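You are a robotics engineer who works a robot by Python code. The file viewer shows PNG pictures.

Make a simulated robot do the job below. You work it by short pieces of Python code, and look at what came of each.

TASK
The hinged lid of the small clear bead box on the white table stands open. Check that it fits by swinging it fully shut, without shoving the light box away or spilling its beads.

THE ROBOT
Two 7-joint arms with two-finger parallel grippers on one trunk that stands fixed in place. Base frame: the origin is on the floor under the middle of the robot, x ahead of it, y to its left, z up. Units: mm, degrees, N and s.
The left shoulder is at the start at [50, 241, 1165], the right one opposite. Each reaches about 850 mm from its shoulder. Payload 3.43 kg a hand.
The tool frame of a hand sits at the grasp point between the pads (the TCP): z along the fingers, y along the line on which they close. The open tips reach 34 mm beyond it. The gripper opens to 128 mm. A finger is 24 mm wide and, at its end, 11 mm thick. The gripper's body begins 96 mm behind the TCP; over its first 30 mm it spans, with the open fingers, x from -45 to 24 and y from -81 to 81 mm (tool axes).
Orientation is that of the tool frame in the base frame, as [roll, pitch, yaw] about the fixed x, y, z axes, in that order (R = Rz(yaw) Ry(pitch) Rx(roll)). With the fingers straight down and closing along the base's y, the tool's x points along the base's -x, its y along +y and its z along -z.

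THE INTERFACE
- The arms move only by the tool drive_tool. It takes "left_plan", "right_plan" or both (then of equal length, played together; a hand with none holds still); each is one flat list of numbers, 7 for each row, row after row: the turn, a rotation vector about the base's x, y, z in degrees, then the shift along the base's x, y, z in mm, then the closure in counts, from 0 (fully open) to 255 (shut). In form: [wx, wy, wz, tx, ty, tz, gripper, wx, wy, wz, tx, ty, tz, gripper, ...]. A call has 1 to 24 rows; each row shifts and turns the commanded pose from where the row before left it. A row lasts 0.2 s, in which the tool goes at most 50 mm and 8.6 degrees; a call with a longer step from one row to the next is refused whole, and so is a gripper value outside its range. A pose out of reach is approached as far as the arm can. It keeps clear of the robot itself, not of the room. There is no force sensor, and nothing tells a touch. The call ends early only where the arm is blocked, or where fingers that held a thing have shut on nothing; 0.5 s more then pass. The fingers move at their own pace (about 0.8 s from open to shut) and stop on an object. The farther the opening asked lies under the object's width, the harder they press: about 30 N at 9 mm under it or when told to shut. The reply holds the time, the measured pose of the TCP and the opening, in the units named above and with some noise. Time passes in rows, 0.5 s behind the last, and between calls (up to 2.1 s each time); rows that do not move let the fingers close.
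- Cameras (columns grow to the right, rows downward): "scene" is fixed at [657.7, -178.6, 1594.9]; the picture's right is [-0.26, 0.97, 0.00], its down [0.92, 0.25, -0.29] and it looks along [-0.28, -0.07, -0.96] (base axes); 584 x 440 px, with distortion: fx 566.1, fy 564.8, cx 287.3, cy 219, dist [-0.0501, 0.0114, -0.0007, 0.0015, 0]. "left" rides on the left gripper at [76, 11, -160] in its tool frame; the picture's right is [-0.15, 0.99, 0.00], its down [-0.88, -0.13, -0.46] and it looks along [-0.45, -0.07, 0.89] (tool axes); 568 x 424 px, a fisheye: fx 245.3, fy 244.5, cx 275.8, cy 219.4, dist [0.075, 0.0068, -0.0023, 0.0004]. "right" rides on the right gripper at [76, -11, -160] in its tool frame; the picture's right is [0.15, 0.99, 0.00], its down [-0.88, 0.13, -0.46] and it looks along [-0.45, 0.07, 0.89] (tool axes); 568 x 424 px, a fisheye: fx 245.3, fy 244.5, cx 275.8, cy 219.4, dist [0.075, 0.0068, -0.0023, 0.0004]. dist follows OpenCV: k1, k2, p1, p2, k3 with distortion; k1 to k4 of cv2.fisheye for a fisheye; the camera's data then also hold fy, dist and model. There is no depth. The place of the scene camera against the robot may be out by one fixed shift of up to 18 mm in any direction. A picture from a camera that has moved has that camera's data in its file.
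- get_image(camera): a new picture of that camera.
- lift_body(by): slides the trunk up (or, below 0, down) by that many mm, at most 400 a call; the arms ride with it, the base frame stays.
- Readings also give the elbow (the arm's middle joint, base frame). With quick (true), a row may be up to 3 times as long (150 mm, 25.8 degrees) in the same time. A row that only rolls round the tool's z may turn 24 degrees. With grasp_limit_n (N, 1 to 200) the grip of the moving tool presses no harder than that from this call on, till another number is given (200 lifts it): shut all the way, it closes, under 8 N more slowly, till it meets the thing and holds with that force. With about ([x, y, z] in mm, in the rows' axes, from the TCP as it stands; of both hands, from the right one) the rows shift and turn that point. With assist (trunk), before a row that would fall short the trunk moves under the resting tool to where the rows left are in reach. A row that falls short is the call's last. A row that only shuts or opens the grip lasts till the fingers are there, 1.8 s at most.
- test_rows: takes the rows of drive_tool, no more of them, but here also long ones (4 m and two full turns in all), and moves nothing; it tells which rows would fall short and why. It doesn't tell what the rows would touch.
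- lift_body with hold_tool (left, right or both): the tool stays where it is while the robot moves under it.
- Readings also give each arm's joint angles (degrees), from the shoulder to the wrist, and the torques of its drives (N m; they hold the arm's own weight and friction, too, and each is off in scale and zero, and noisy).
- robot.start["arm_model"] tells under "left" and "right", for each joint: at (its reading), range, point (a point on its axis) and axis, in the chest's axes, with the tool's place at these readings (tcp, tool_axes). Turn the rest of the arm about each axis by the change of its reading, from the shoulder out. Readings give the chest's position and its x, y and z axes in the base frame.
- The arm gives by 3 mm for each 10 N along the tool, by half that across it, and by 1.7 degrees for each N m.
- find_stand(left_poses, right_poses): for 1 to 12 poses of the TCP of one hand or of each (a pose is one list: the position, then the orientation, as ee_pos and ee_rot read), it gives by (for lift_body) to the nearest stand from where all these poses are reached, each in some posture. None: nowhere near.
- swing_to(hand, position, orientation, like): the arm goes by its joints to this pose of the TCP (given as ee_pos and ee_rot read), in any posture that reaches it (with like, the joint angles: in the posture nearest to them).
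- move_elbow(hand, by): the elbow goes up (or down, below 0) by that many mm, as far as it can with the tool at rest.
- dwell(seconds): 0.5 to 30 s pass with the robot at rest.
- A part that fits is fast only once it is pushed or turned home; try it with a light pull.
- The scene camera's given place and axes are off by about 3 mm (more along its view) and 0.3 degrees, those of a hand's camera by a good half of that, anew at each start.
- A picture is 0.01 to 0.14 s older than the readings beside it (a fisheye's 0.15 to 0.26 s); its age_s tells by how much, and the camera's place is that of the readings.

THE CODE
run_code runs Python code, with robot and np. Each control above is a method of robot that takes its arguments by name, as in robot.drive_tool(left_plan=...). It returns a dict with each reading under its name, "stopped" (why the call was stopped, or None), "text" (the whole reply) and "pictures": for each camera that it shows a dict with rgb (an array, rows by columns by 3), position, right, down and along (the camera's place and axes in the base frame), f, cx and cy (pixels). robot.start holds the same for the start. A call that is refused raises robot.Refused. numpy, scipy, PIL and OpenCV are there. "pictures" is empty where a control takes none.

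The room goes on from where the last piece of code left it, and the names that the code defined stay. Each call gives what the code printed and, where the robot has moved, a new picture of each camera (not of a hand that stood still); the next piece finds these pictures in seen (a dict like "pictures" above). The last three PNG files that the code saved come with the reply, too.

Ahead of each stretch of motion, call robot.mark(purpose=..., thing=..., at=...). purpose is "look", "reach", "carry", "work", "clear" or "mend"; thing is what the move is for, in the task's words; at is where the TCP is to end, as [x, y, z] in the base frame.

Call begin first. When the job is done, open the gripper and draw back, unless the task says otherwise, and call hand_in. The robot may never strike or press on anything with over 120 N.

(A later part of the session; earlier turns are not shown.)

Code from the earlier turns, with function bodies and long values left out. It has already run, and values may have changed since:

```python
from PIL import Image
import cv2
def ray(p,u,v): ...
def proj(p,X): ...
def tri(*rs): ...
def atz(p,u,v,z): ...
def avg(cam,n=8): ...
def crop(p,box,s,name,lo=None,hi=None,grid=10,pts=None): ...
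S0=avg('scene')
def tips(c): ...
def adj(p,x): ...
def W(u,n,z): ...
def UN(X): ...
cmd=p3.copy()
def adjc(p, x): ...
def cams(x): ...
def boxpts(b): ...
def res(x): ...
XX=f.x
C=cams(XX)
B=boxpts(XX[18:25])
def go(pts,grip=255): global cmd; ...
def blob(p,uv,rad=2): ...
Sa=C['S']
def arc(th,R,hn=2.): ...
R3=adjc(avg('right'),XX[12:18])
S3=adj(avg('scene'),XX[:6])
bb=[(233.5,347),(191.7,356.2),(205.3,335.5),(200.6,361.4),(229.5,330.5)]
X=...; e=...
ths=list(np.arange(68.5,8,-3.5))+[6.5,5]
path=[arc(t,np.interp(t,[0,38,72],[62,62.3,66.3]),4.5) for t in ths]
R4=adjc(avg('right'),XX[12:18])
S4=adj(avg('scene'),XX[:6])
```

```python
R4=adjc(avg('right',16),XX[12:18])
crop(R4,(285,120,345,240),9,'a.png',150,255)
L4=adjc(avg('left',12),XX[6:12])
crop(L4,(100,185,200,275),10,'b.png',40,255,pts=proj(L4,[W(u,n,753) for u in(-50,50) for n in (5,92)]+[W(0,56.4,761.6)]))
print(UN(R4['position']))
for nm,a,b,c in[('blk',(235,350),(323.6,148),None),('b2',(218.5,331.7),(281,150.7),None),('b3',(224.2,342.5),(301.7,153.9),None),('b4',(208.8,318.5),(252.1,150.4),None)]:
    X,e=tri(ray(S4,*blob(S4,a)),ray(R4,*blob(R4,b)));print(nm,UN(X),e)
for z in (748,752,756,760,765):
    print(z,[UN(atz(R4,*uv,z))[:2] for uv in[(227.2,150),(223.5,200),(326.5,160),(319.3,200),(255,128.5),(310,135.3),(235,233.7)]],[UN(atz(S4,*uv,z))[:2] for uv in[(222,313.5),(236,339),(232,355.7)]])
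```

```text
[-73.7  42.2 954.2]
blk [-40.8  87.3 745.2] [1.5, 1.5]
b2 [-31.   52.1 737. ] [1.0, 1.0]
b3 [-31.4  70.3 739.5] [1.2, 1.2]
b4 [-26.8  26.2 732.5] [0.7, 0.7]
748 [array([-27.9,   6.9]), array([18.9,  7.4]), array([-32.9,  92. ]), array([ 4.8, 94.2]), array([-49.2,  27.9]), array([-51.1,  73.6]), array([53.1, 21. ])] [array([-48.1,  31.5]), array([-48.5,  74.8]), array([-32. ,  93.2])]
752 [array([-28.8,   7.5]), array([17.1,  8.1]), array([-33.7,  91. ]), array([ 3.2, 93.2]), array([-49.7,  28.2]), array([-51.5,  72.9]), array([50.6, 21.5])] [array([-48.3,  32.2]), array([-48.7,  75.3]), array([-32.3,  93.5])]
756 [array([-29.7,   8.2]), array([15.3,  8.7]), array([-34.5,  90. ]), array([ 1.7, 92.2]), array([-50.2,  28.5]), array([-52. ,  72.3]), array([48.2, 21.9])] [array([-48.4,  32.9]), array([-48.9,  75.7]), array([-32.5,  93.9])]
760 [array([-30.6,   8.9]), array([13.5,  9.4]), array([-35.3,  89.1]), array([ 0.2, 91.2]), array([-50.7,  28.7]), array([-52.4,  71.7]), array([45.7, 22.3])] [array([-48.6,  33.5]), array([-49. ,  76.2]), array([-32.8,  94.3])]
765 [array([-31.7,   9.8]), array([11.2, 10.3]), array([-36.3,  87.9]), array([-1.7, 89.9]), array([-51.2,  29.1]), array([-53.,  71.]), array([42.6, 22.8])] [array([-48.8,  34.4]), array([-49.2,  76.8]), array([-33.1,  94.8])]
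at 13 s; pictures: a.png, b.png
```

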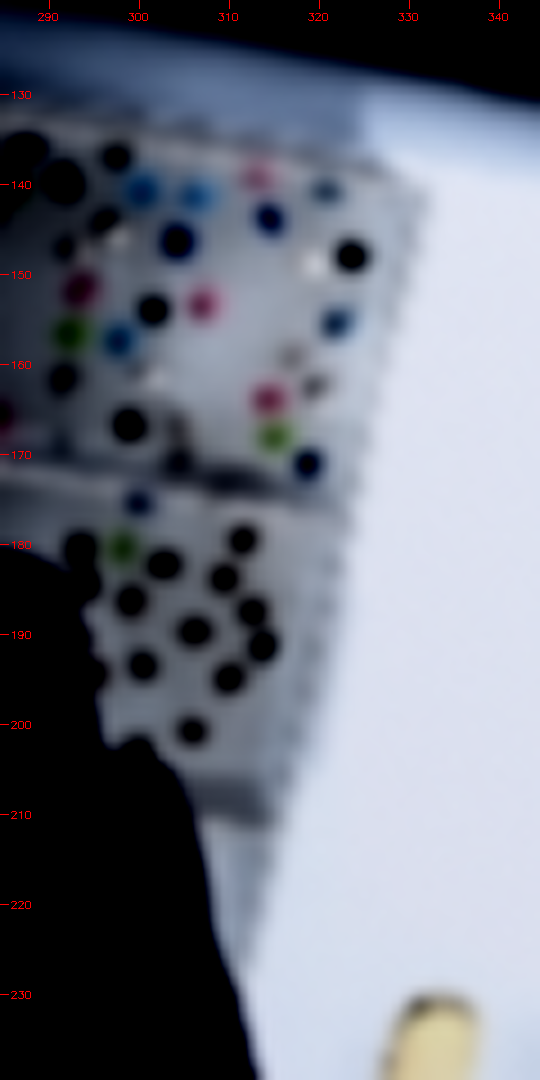

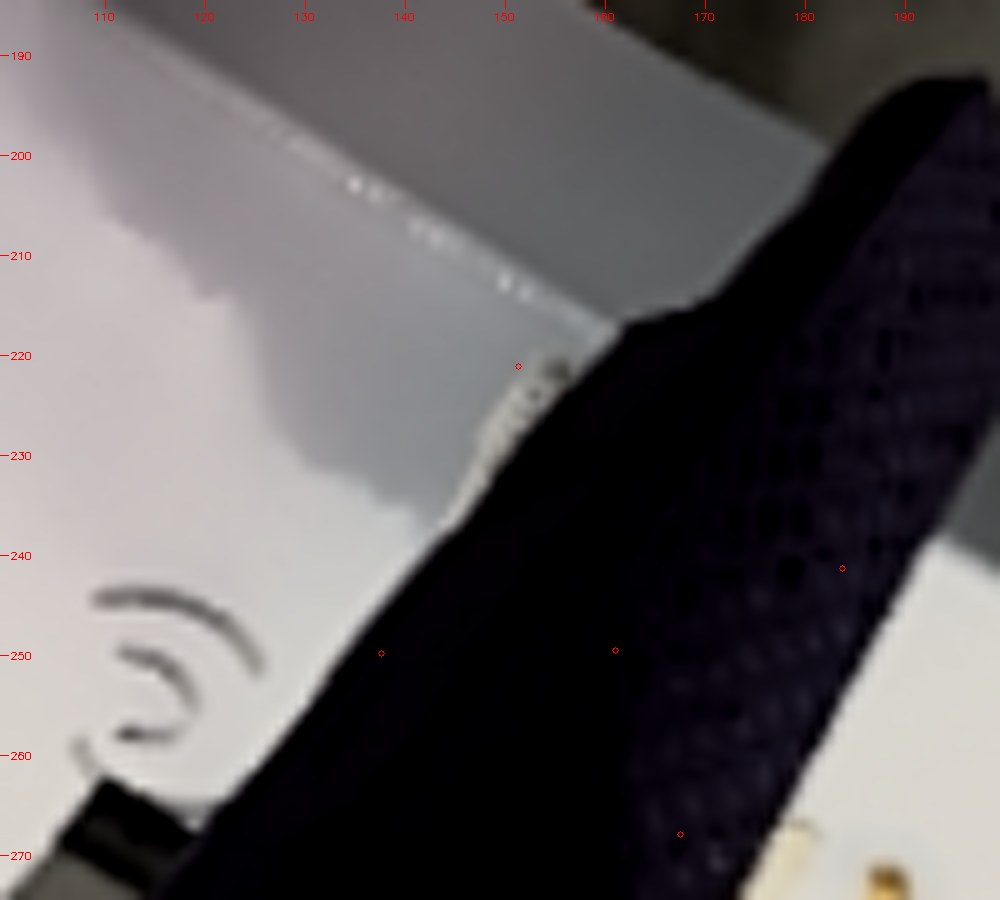

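```python
path=[(56.8,793),(56.9,791.2),(57,789.5),(57,788)]
robot.mark(purpose="work",thing="hinged lid of the bead box",at=[float(x) for x in W(0,*path[-1])])
r=go([W(0,*p) for p in path])
R5=adjc(avg('right',12),XX[12:18]);S5=adj(avg('scene'),XX[:6])
def rd(n=6):
    rs=[robot.get_image(camera='scene') for i in range(n)]
    if 'right_ee_pos' in rs[0]:
        print(UN(np.mean([q['right_ee_pos'] for q in rs],0)),np.mean([q['right_joint torques'] for q in rs],0).round(2).tolist())
rd()
crop(R5,(205,115,350,260),7,'a.png',100,255)
crop(S5,(140,265,275,400),8,'b.png',90,230)
```

```text
None tcp [ -0.4  56.6 792.6] cmd [ -0.  57. 788.] [-179.8, 0.1, 135.2] elbow [335.6, -325.4, 1082.0] [11.16, -0.46, 2.18, 1.47, 0.18, -0.52, -0.09]
at 14 s; pictures: scene, right, a.png, b.png
```

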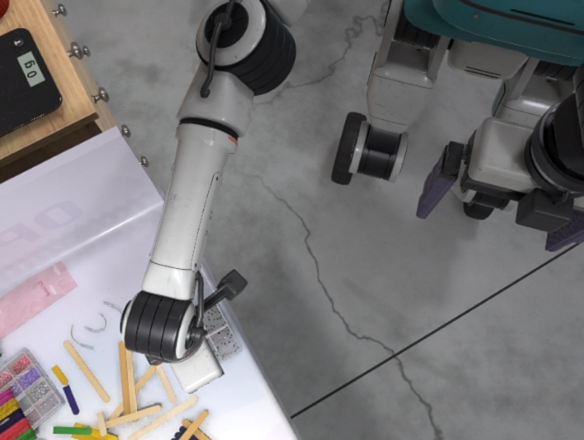

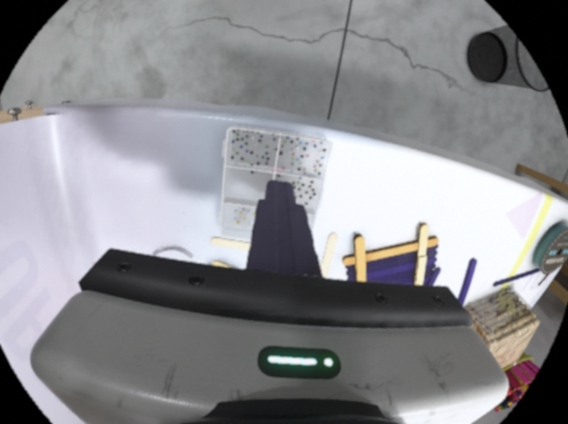

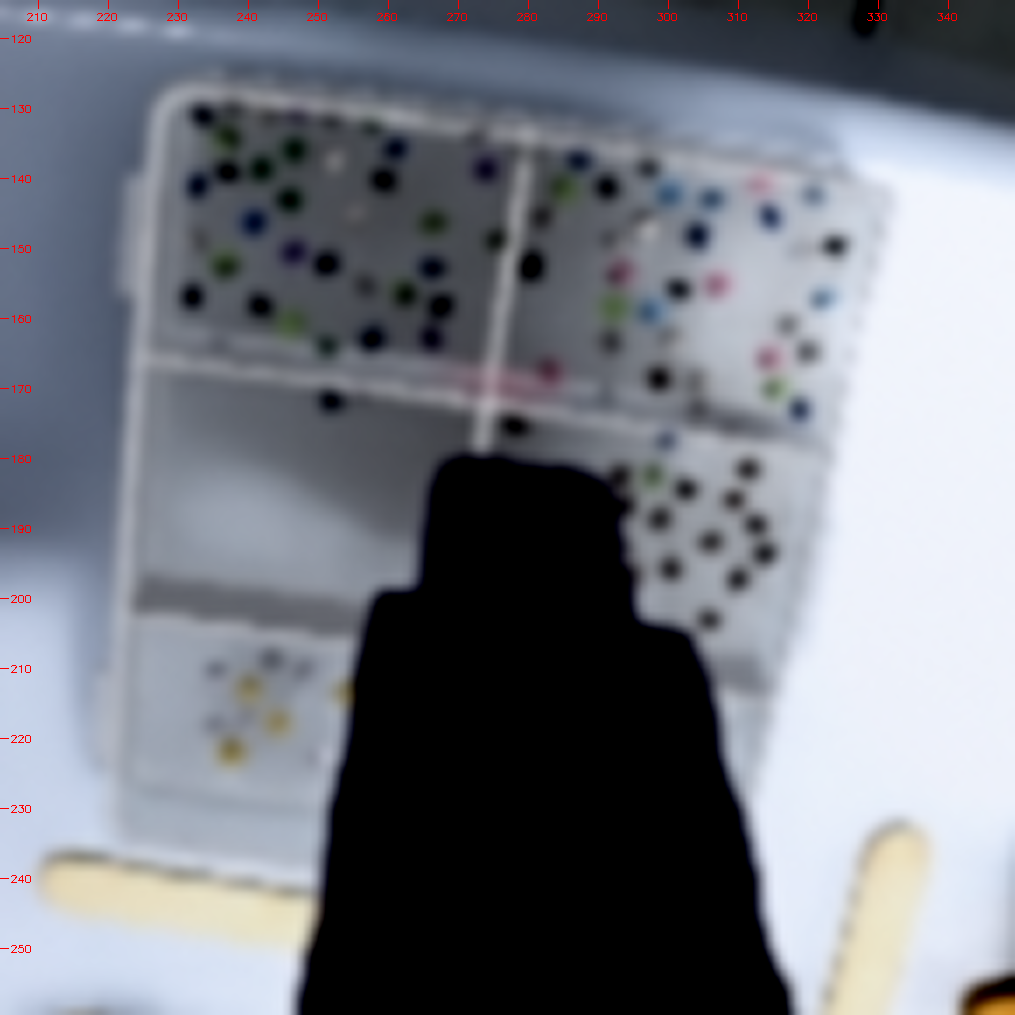

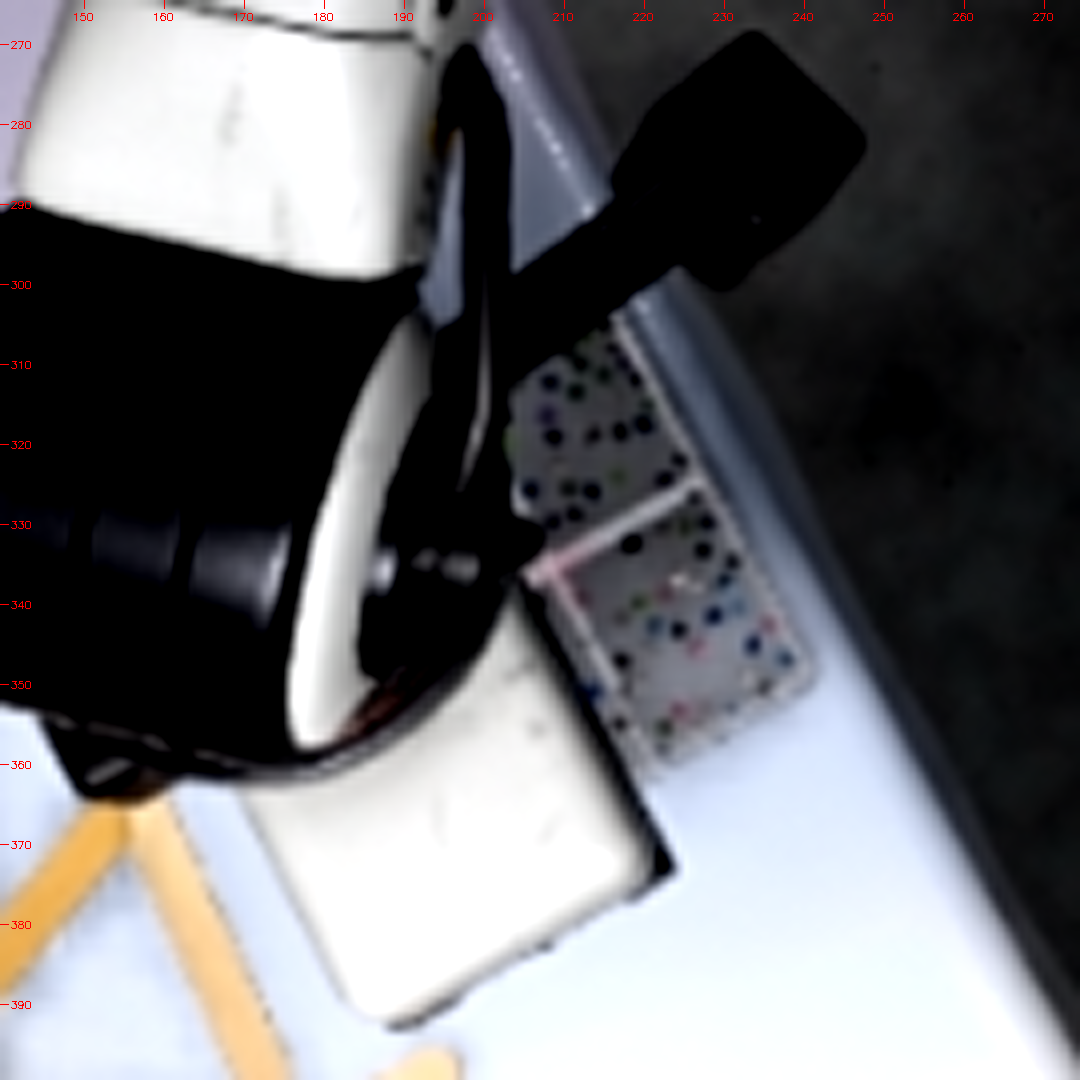

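```python
a=cmd.copy();e=W(-125,50,900);c1=a+[0,0,65];c2=W(-55,53,890)
n=10;ts=np.linspace(0,1,n+1);s=ts*ts*(3-2*ts)
pts=np.array([(1-t)**3*a+3*t*(1-t)**2*c1+3*t*t*(1-t)*c2+t**3*e for t in s])
pl=[]
for i in range(n): pl+=[0,0,0,*map(float,pts[i+1]-pts[i]),255 if i<3 else 0]
robot.mark(purpose="clear",thing="hinged lid of the bead box",at=[float(x) for x in e])
r=robot.drive_tool(right_plan=pl);cmd=e;print(r['text'])
R6=adjc(avg('right',16),XX[12:18]);S6=adj(avg('scene',12),XX[:6])
crop(R6,(225,195,335,290),10,'a.png',120,255)
crop(S6,(135,275,260,395),8,'b.png',110,235)
```

```text
time: 16.0
left_ee_pos: [438.2, -32.6, 1049.7]
left_ee_rot: [180.0, 0.0, -179.9]
left_grip_width: 127.8
left_joint angles: [106.1, 5.7, -88.6, 80.7, 105.4, -95.4, 76.0]
left_joint torques: [13.37, 1.57, 4.28, -1.21, 0.02, -0.09, 0.21]
left_elbow: [348.2, 252.9, 1252.6]
right_ee_pos: [539.9, -248.2, 899.8]
right_ee_rot: [179.9, 0.0, 135.3]
right_grip_width: 127.7
right_joint angles: [68.6, 37.0, -61.2, 80.9, -109.6, 101.8, -97.8]
right_joint torques: [11.64, 1.04, 7.62, 2.26, 0.14, 0.13, 0.01]
right_elbow: [292.1, -411.4, 1078.3]
right joints allow a turn about the tool's z of: [270.0, -70.0]
trunk travel left (down, up): [-337.0, 65.0]
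chest position: [0.1, -0.4, 1165.6]
chest axes: [[1.0, 0.0, -0.0001], [0.0, 1.0, 0.0], [0.0001, 0.0, 1.0]]
at 16 s; pictures: scene, right, a.png, b.png
```

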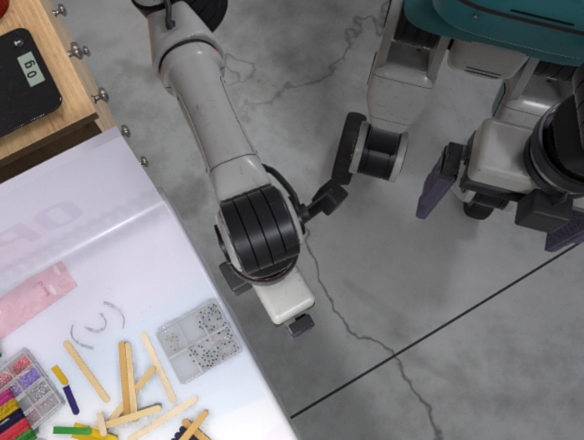

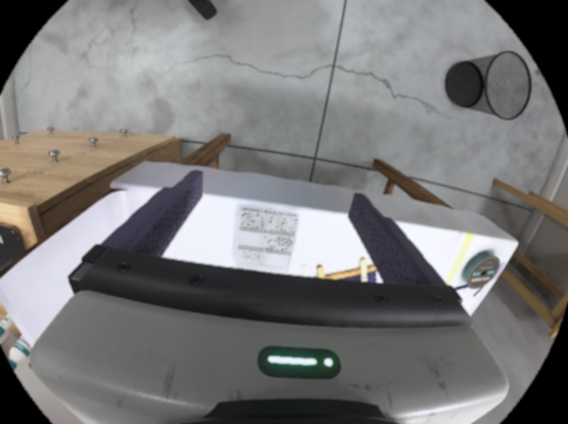

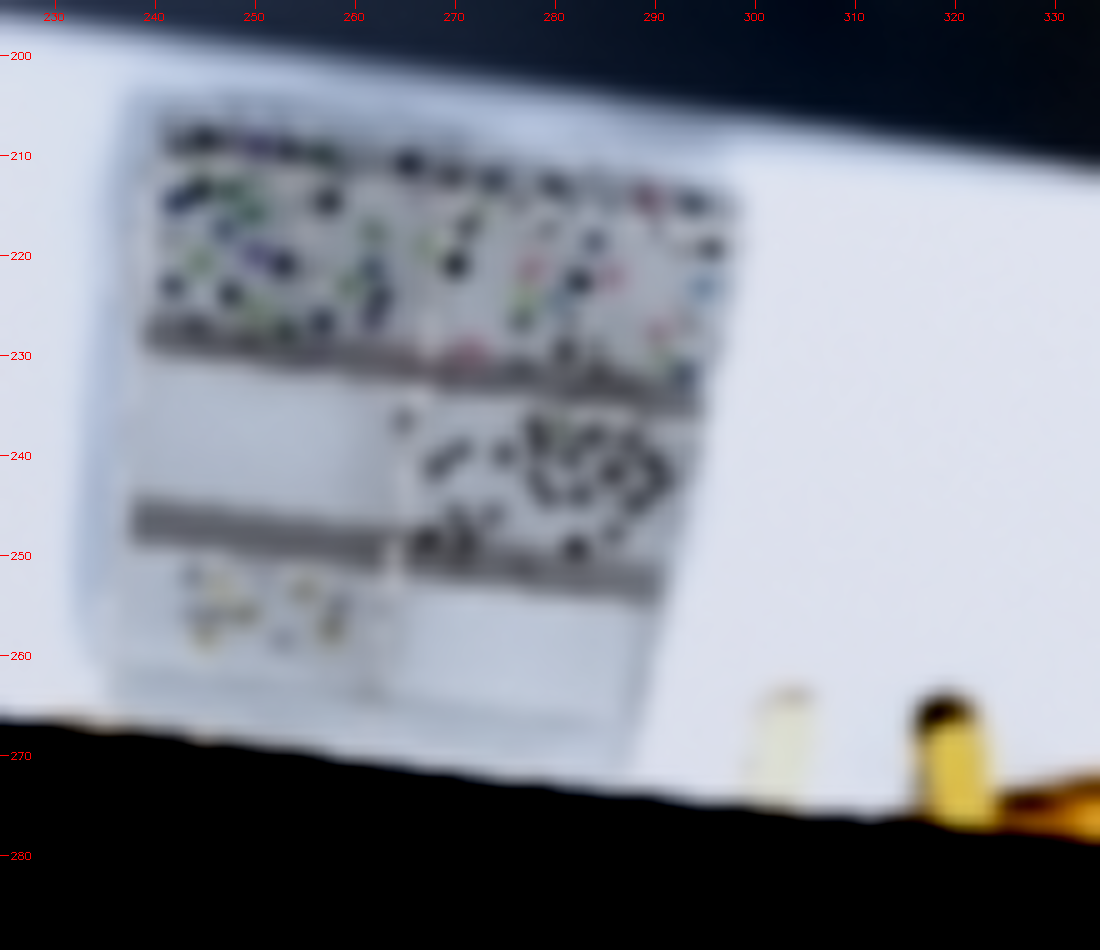

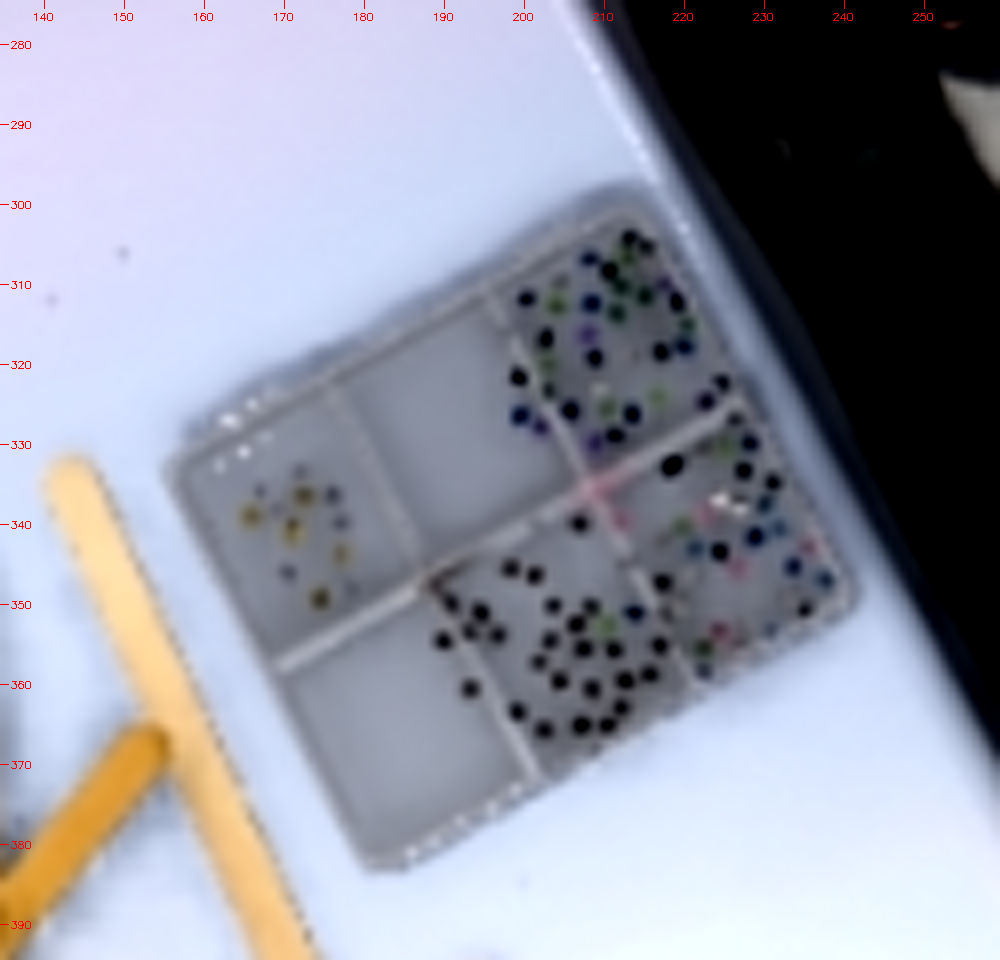

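```python
for b in bb:
    a=blob(Sa,b);c=blob(S6,np.array(b)+[1.6,4.2]);print((UN(atz(S6,*c,743))-UN(atz(Sa,*a,743))).round(1).tolist())
def sub(p,box,s,lo,hi):
    a=(np.asarray(p['rgb'],float)[box[1]:box[3],box[0]:box[2]]-lo)/(hi-lo)*255
    return np.clip(cv2.resize(a,None,fx=s,fy=s,interpolation=cv2.INTER_CUBIC),0,255).astype(np.uint8)
Image.fromarray(np.hstack([sub(p,(212,325,252,370),13,100,235) for p in(S5,S6)])).save('a.png')
def lid(th):
    t=np.radians(th);return [W(u,6.5+l*np.cos(t),757+l*np.sin(t)) for u in(-49,51) for l in(0,44,87)]
crop(R6,(228,198,308,282),12,'b.png',160,250,pts=proj(R6,lid(0)))
print(proj(R6,lid(0)),proj(R6,lid(5)))
d=np.abs(S6['rgb']/S6['rgb'][380:430,235:260].mean()-S0['rgb']/S0['rgb'][380:430,235:260].mean()).mean(2)
Image.fromarray(np.clip(d*900,0,255).astype(np.uint8)).resize((1168,880)).save('c.png')
```

```text
[0.4, 5.5, 0.0]
[0.8, 6.8, 0.0]
[0.7, 6.9, 0.0]
[0.2, 6.9, 0.0]
[1.1, 6.9, 0.0]
[[237.7 211. ]
 [269.5 215.5]
 [300.2 219.8]
 [232.5 267.9]
 [260.3 271.7]
 [287.2 275. ]] [[237.7 211. ]
 [269.3 216.7]
 [300.5 222.4]
 [232.5 267.9]
 [260.1 273.2]
 [287.2 278.1]]
at 16 s; pictures: a.png, b.png, c.png
```

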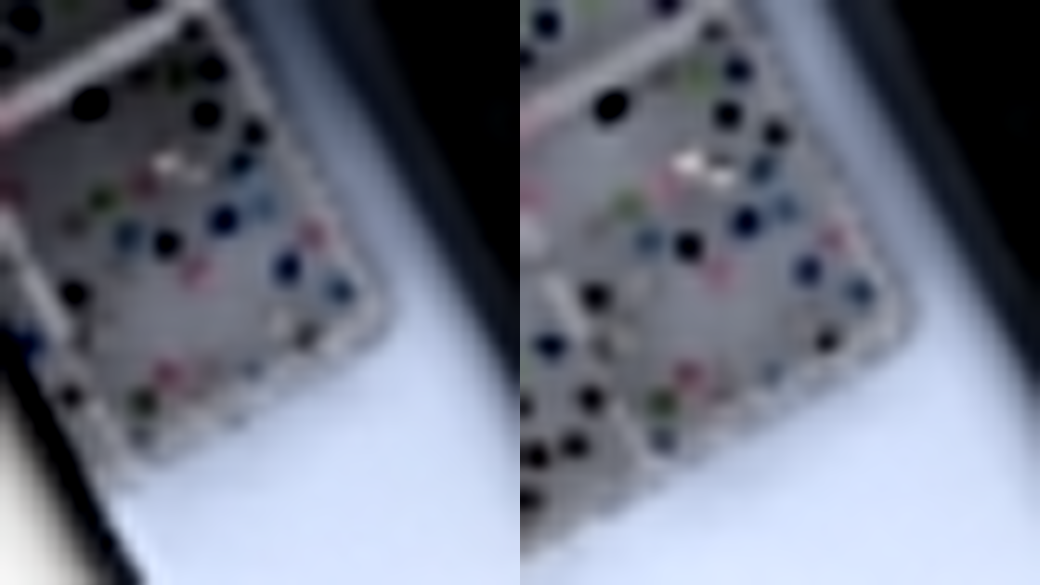

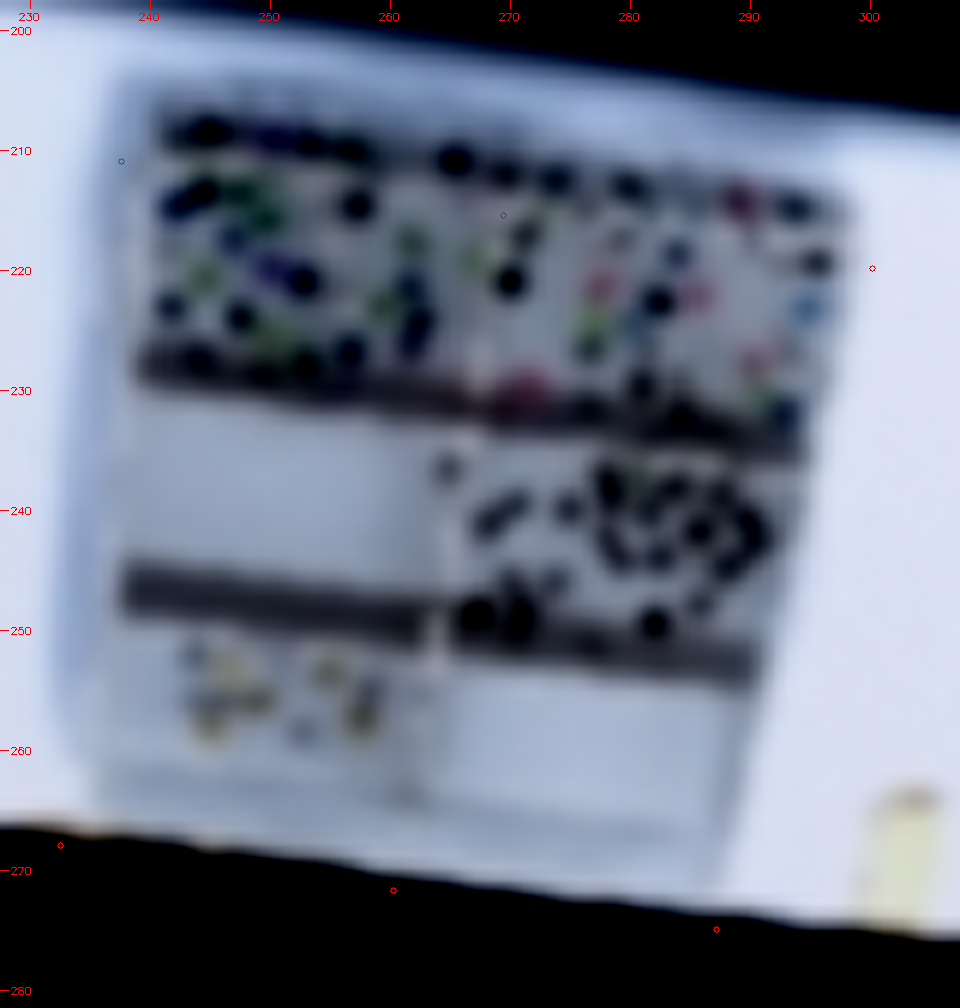

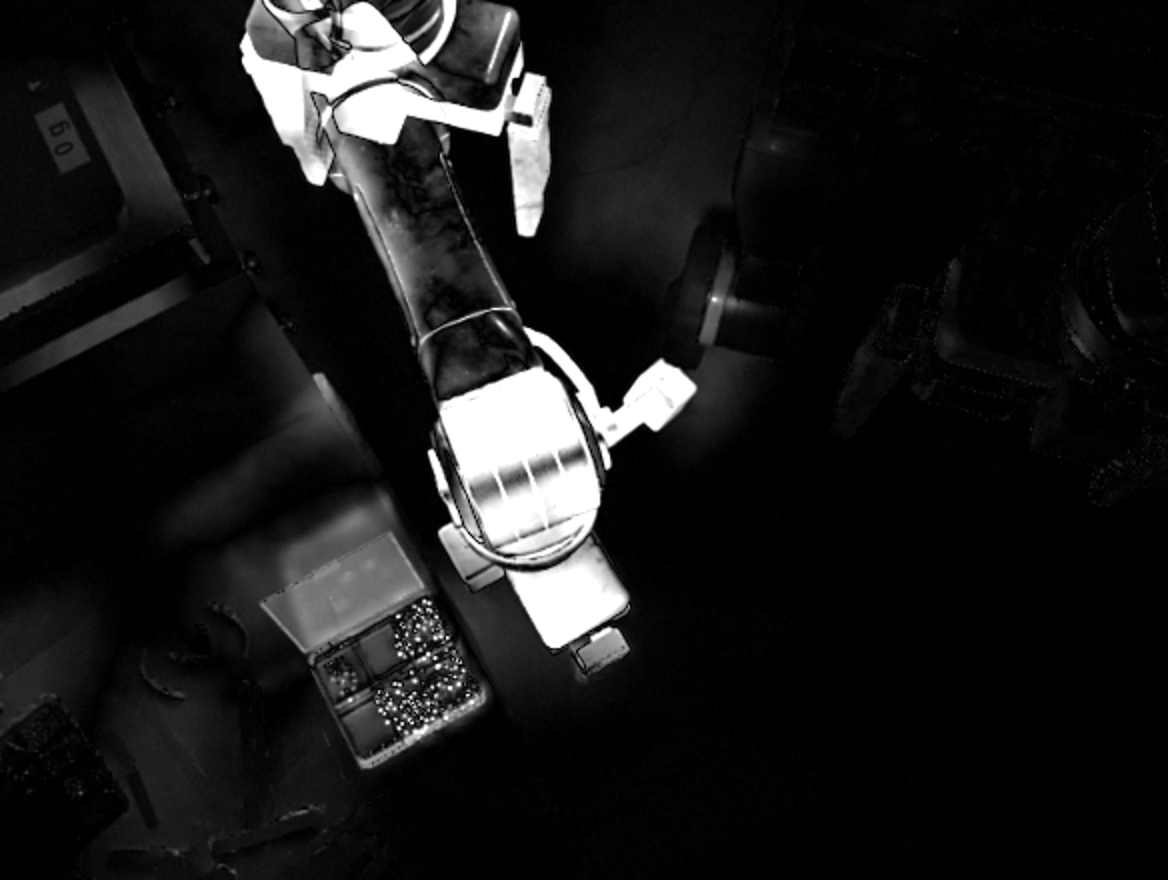

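Request:
hand_in()

```text
Handed in.
```

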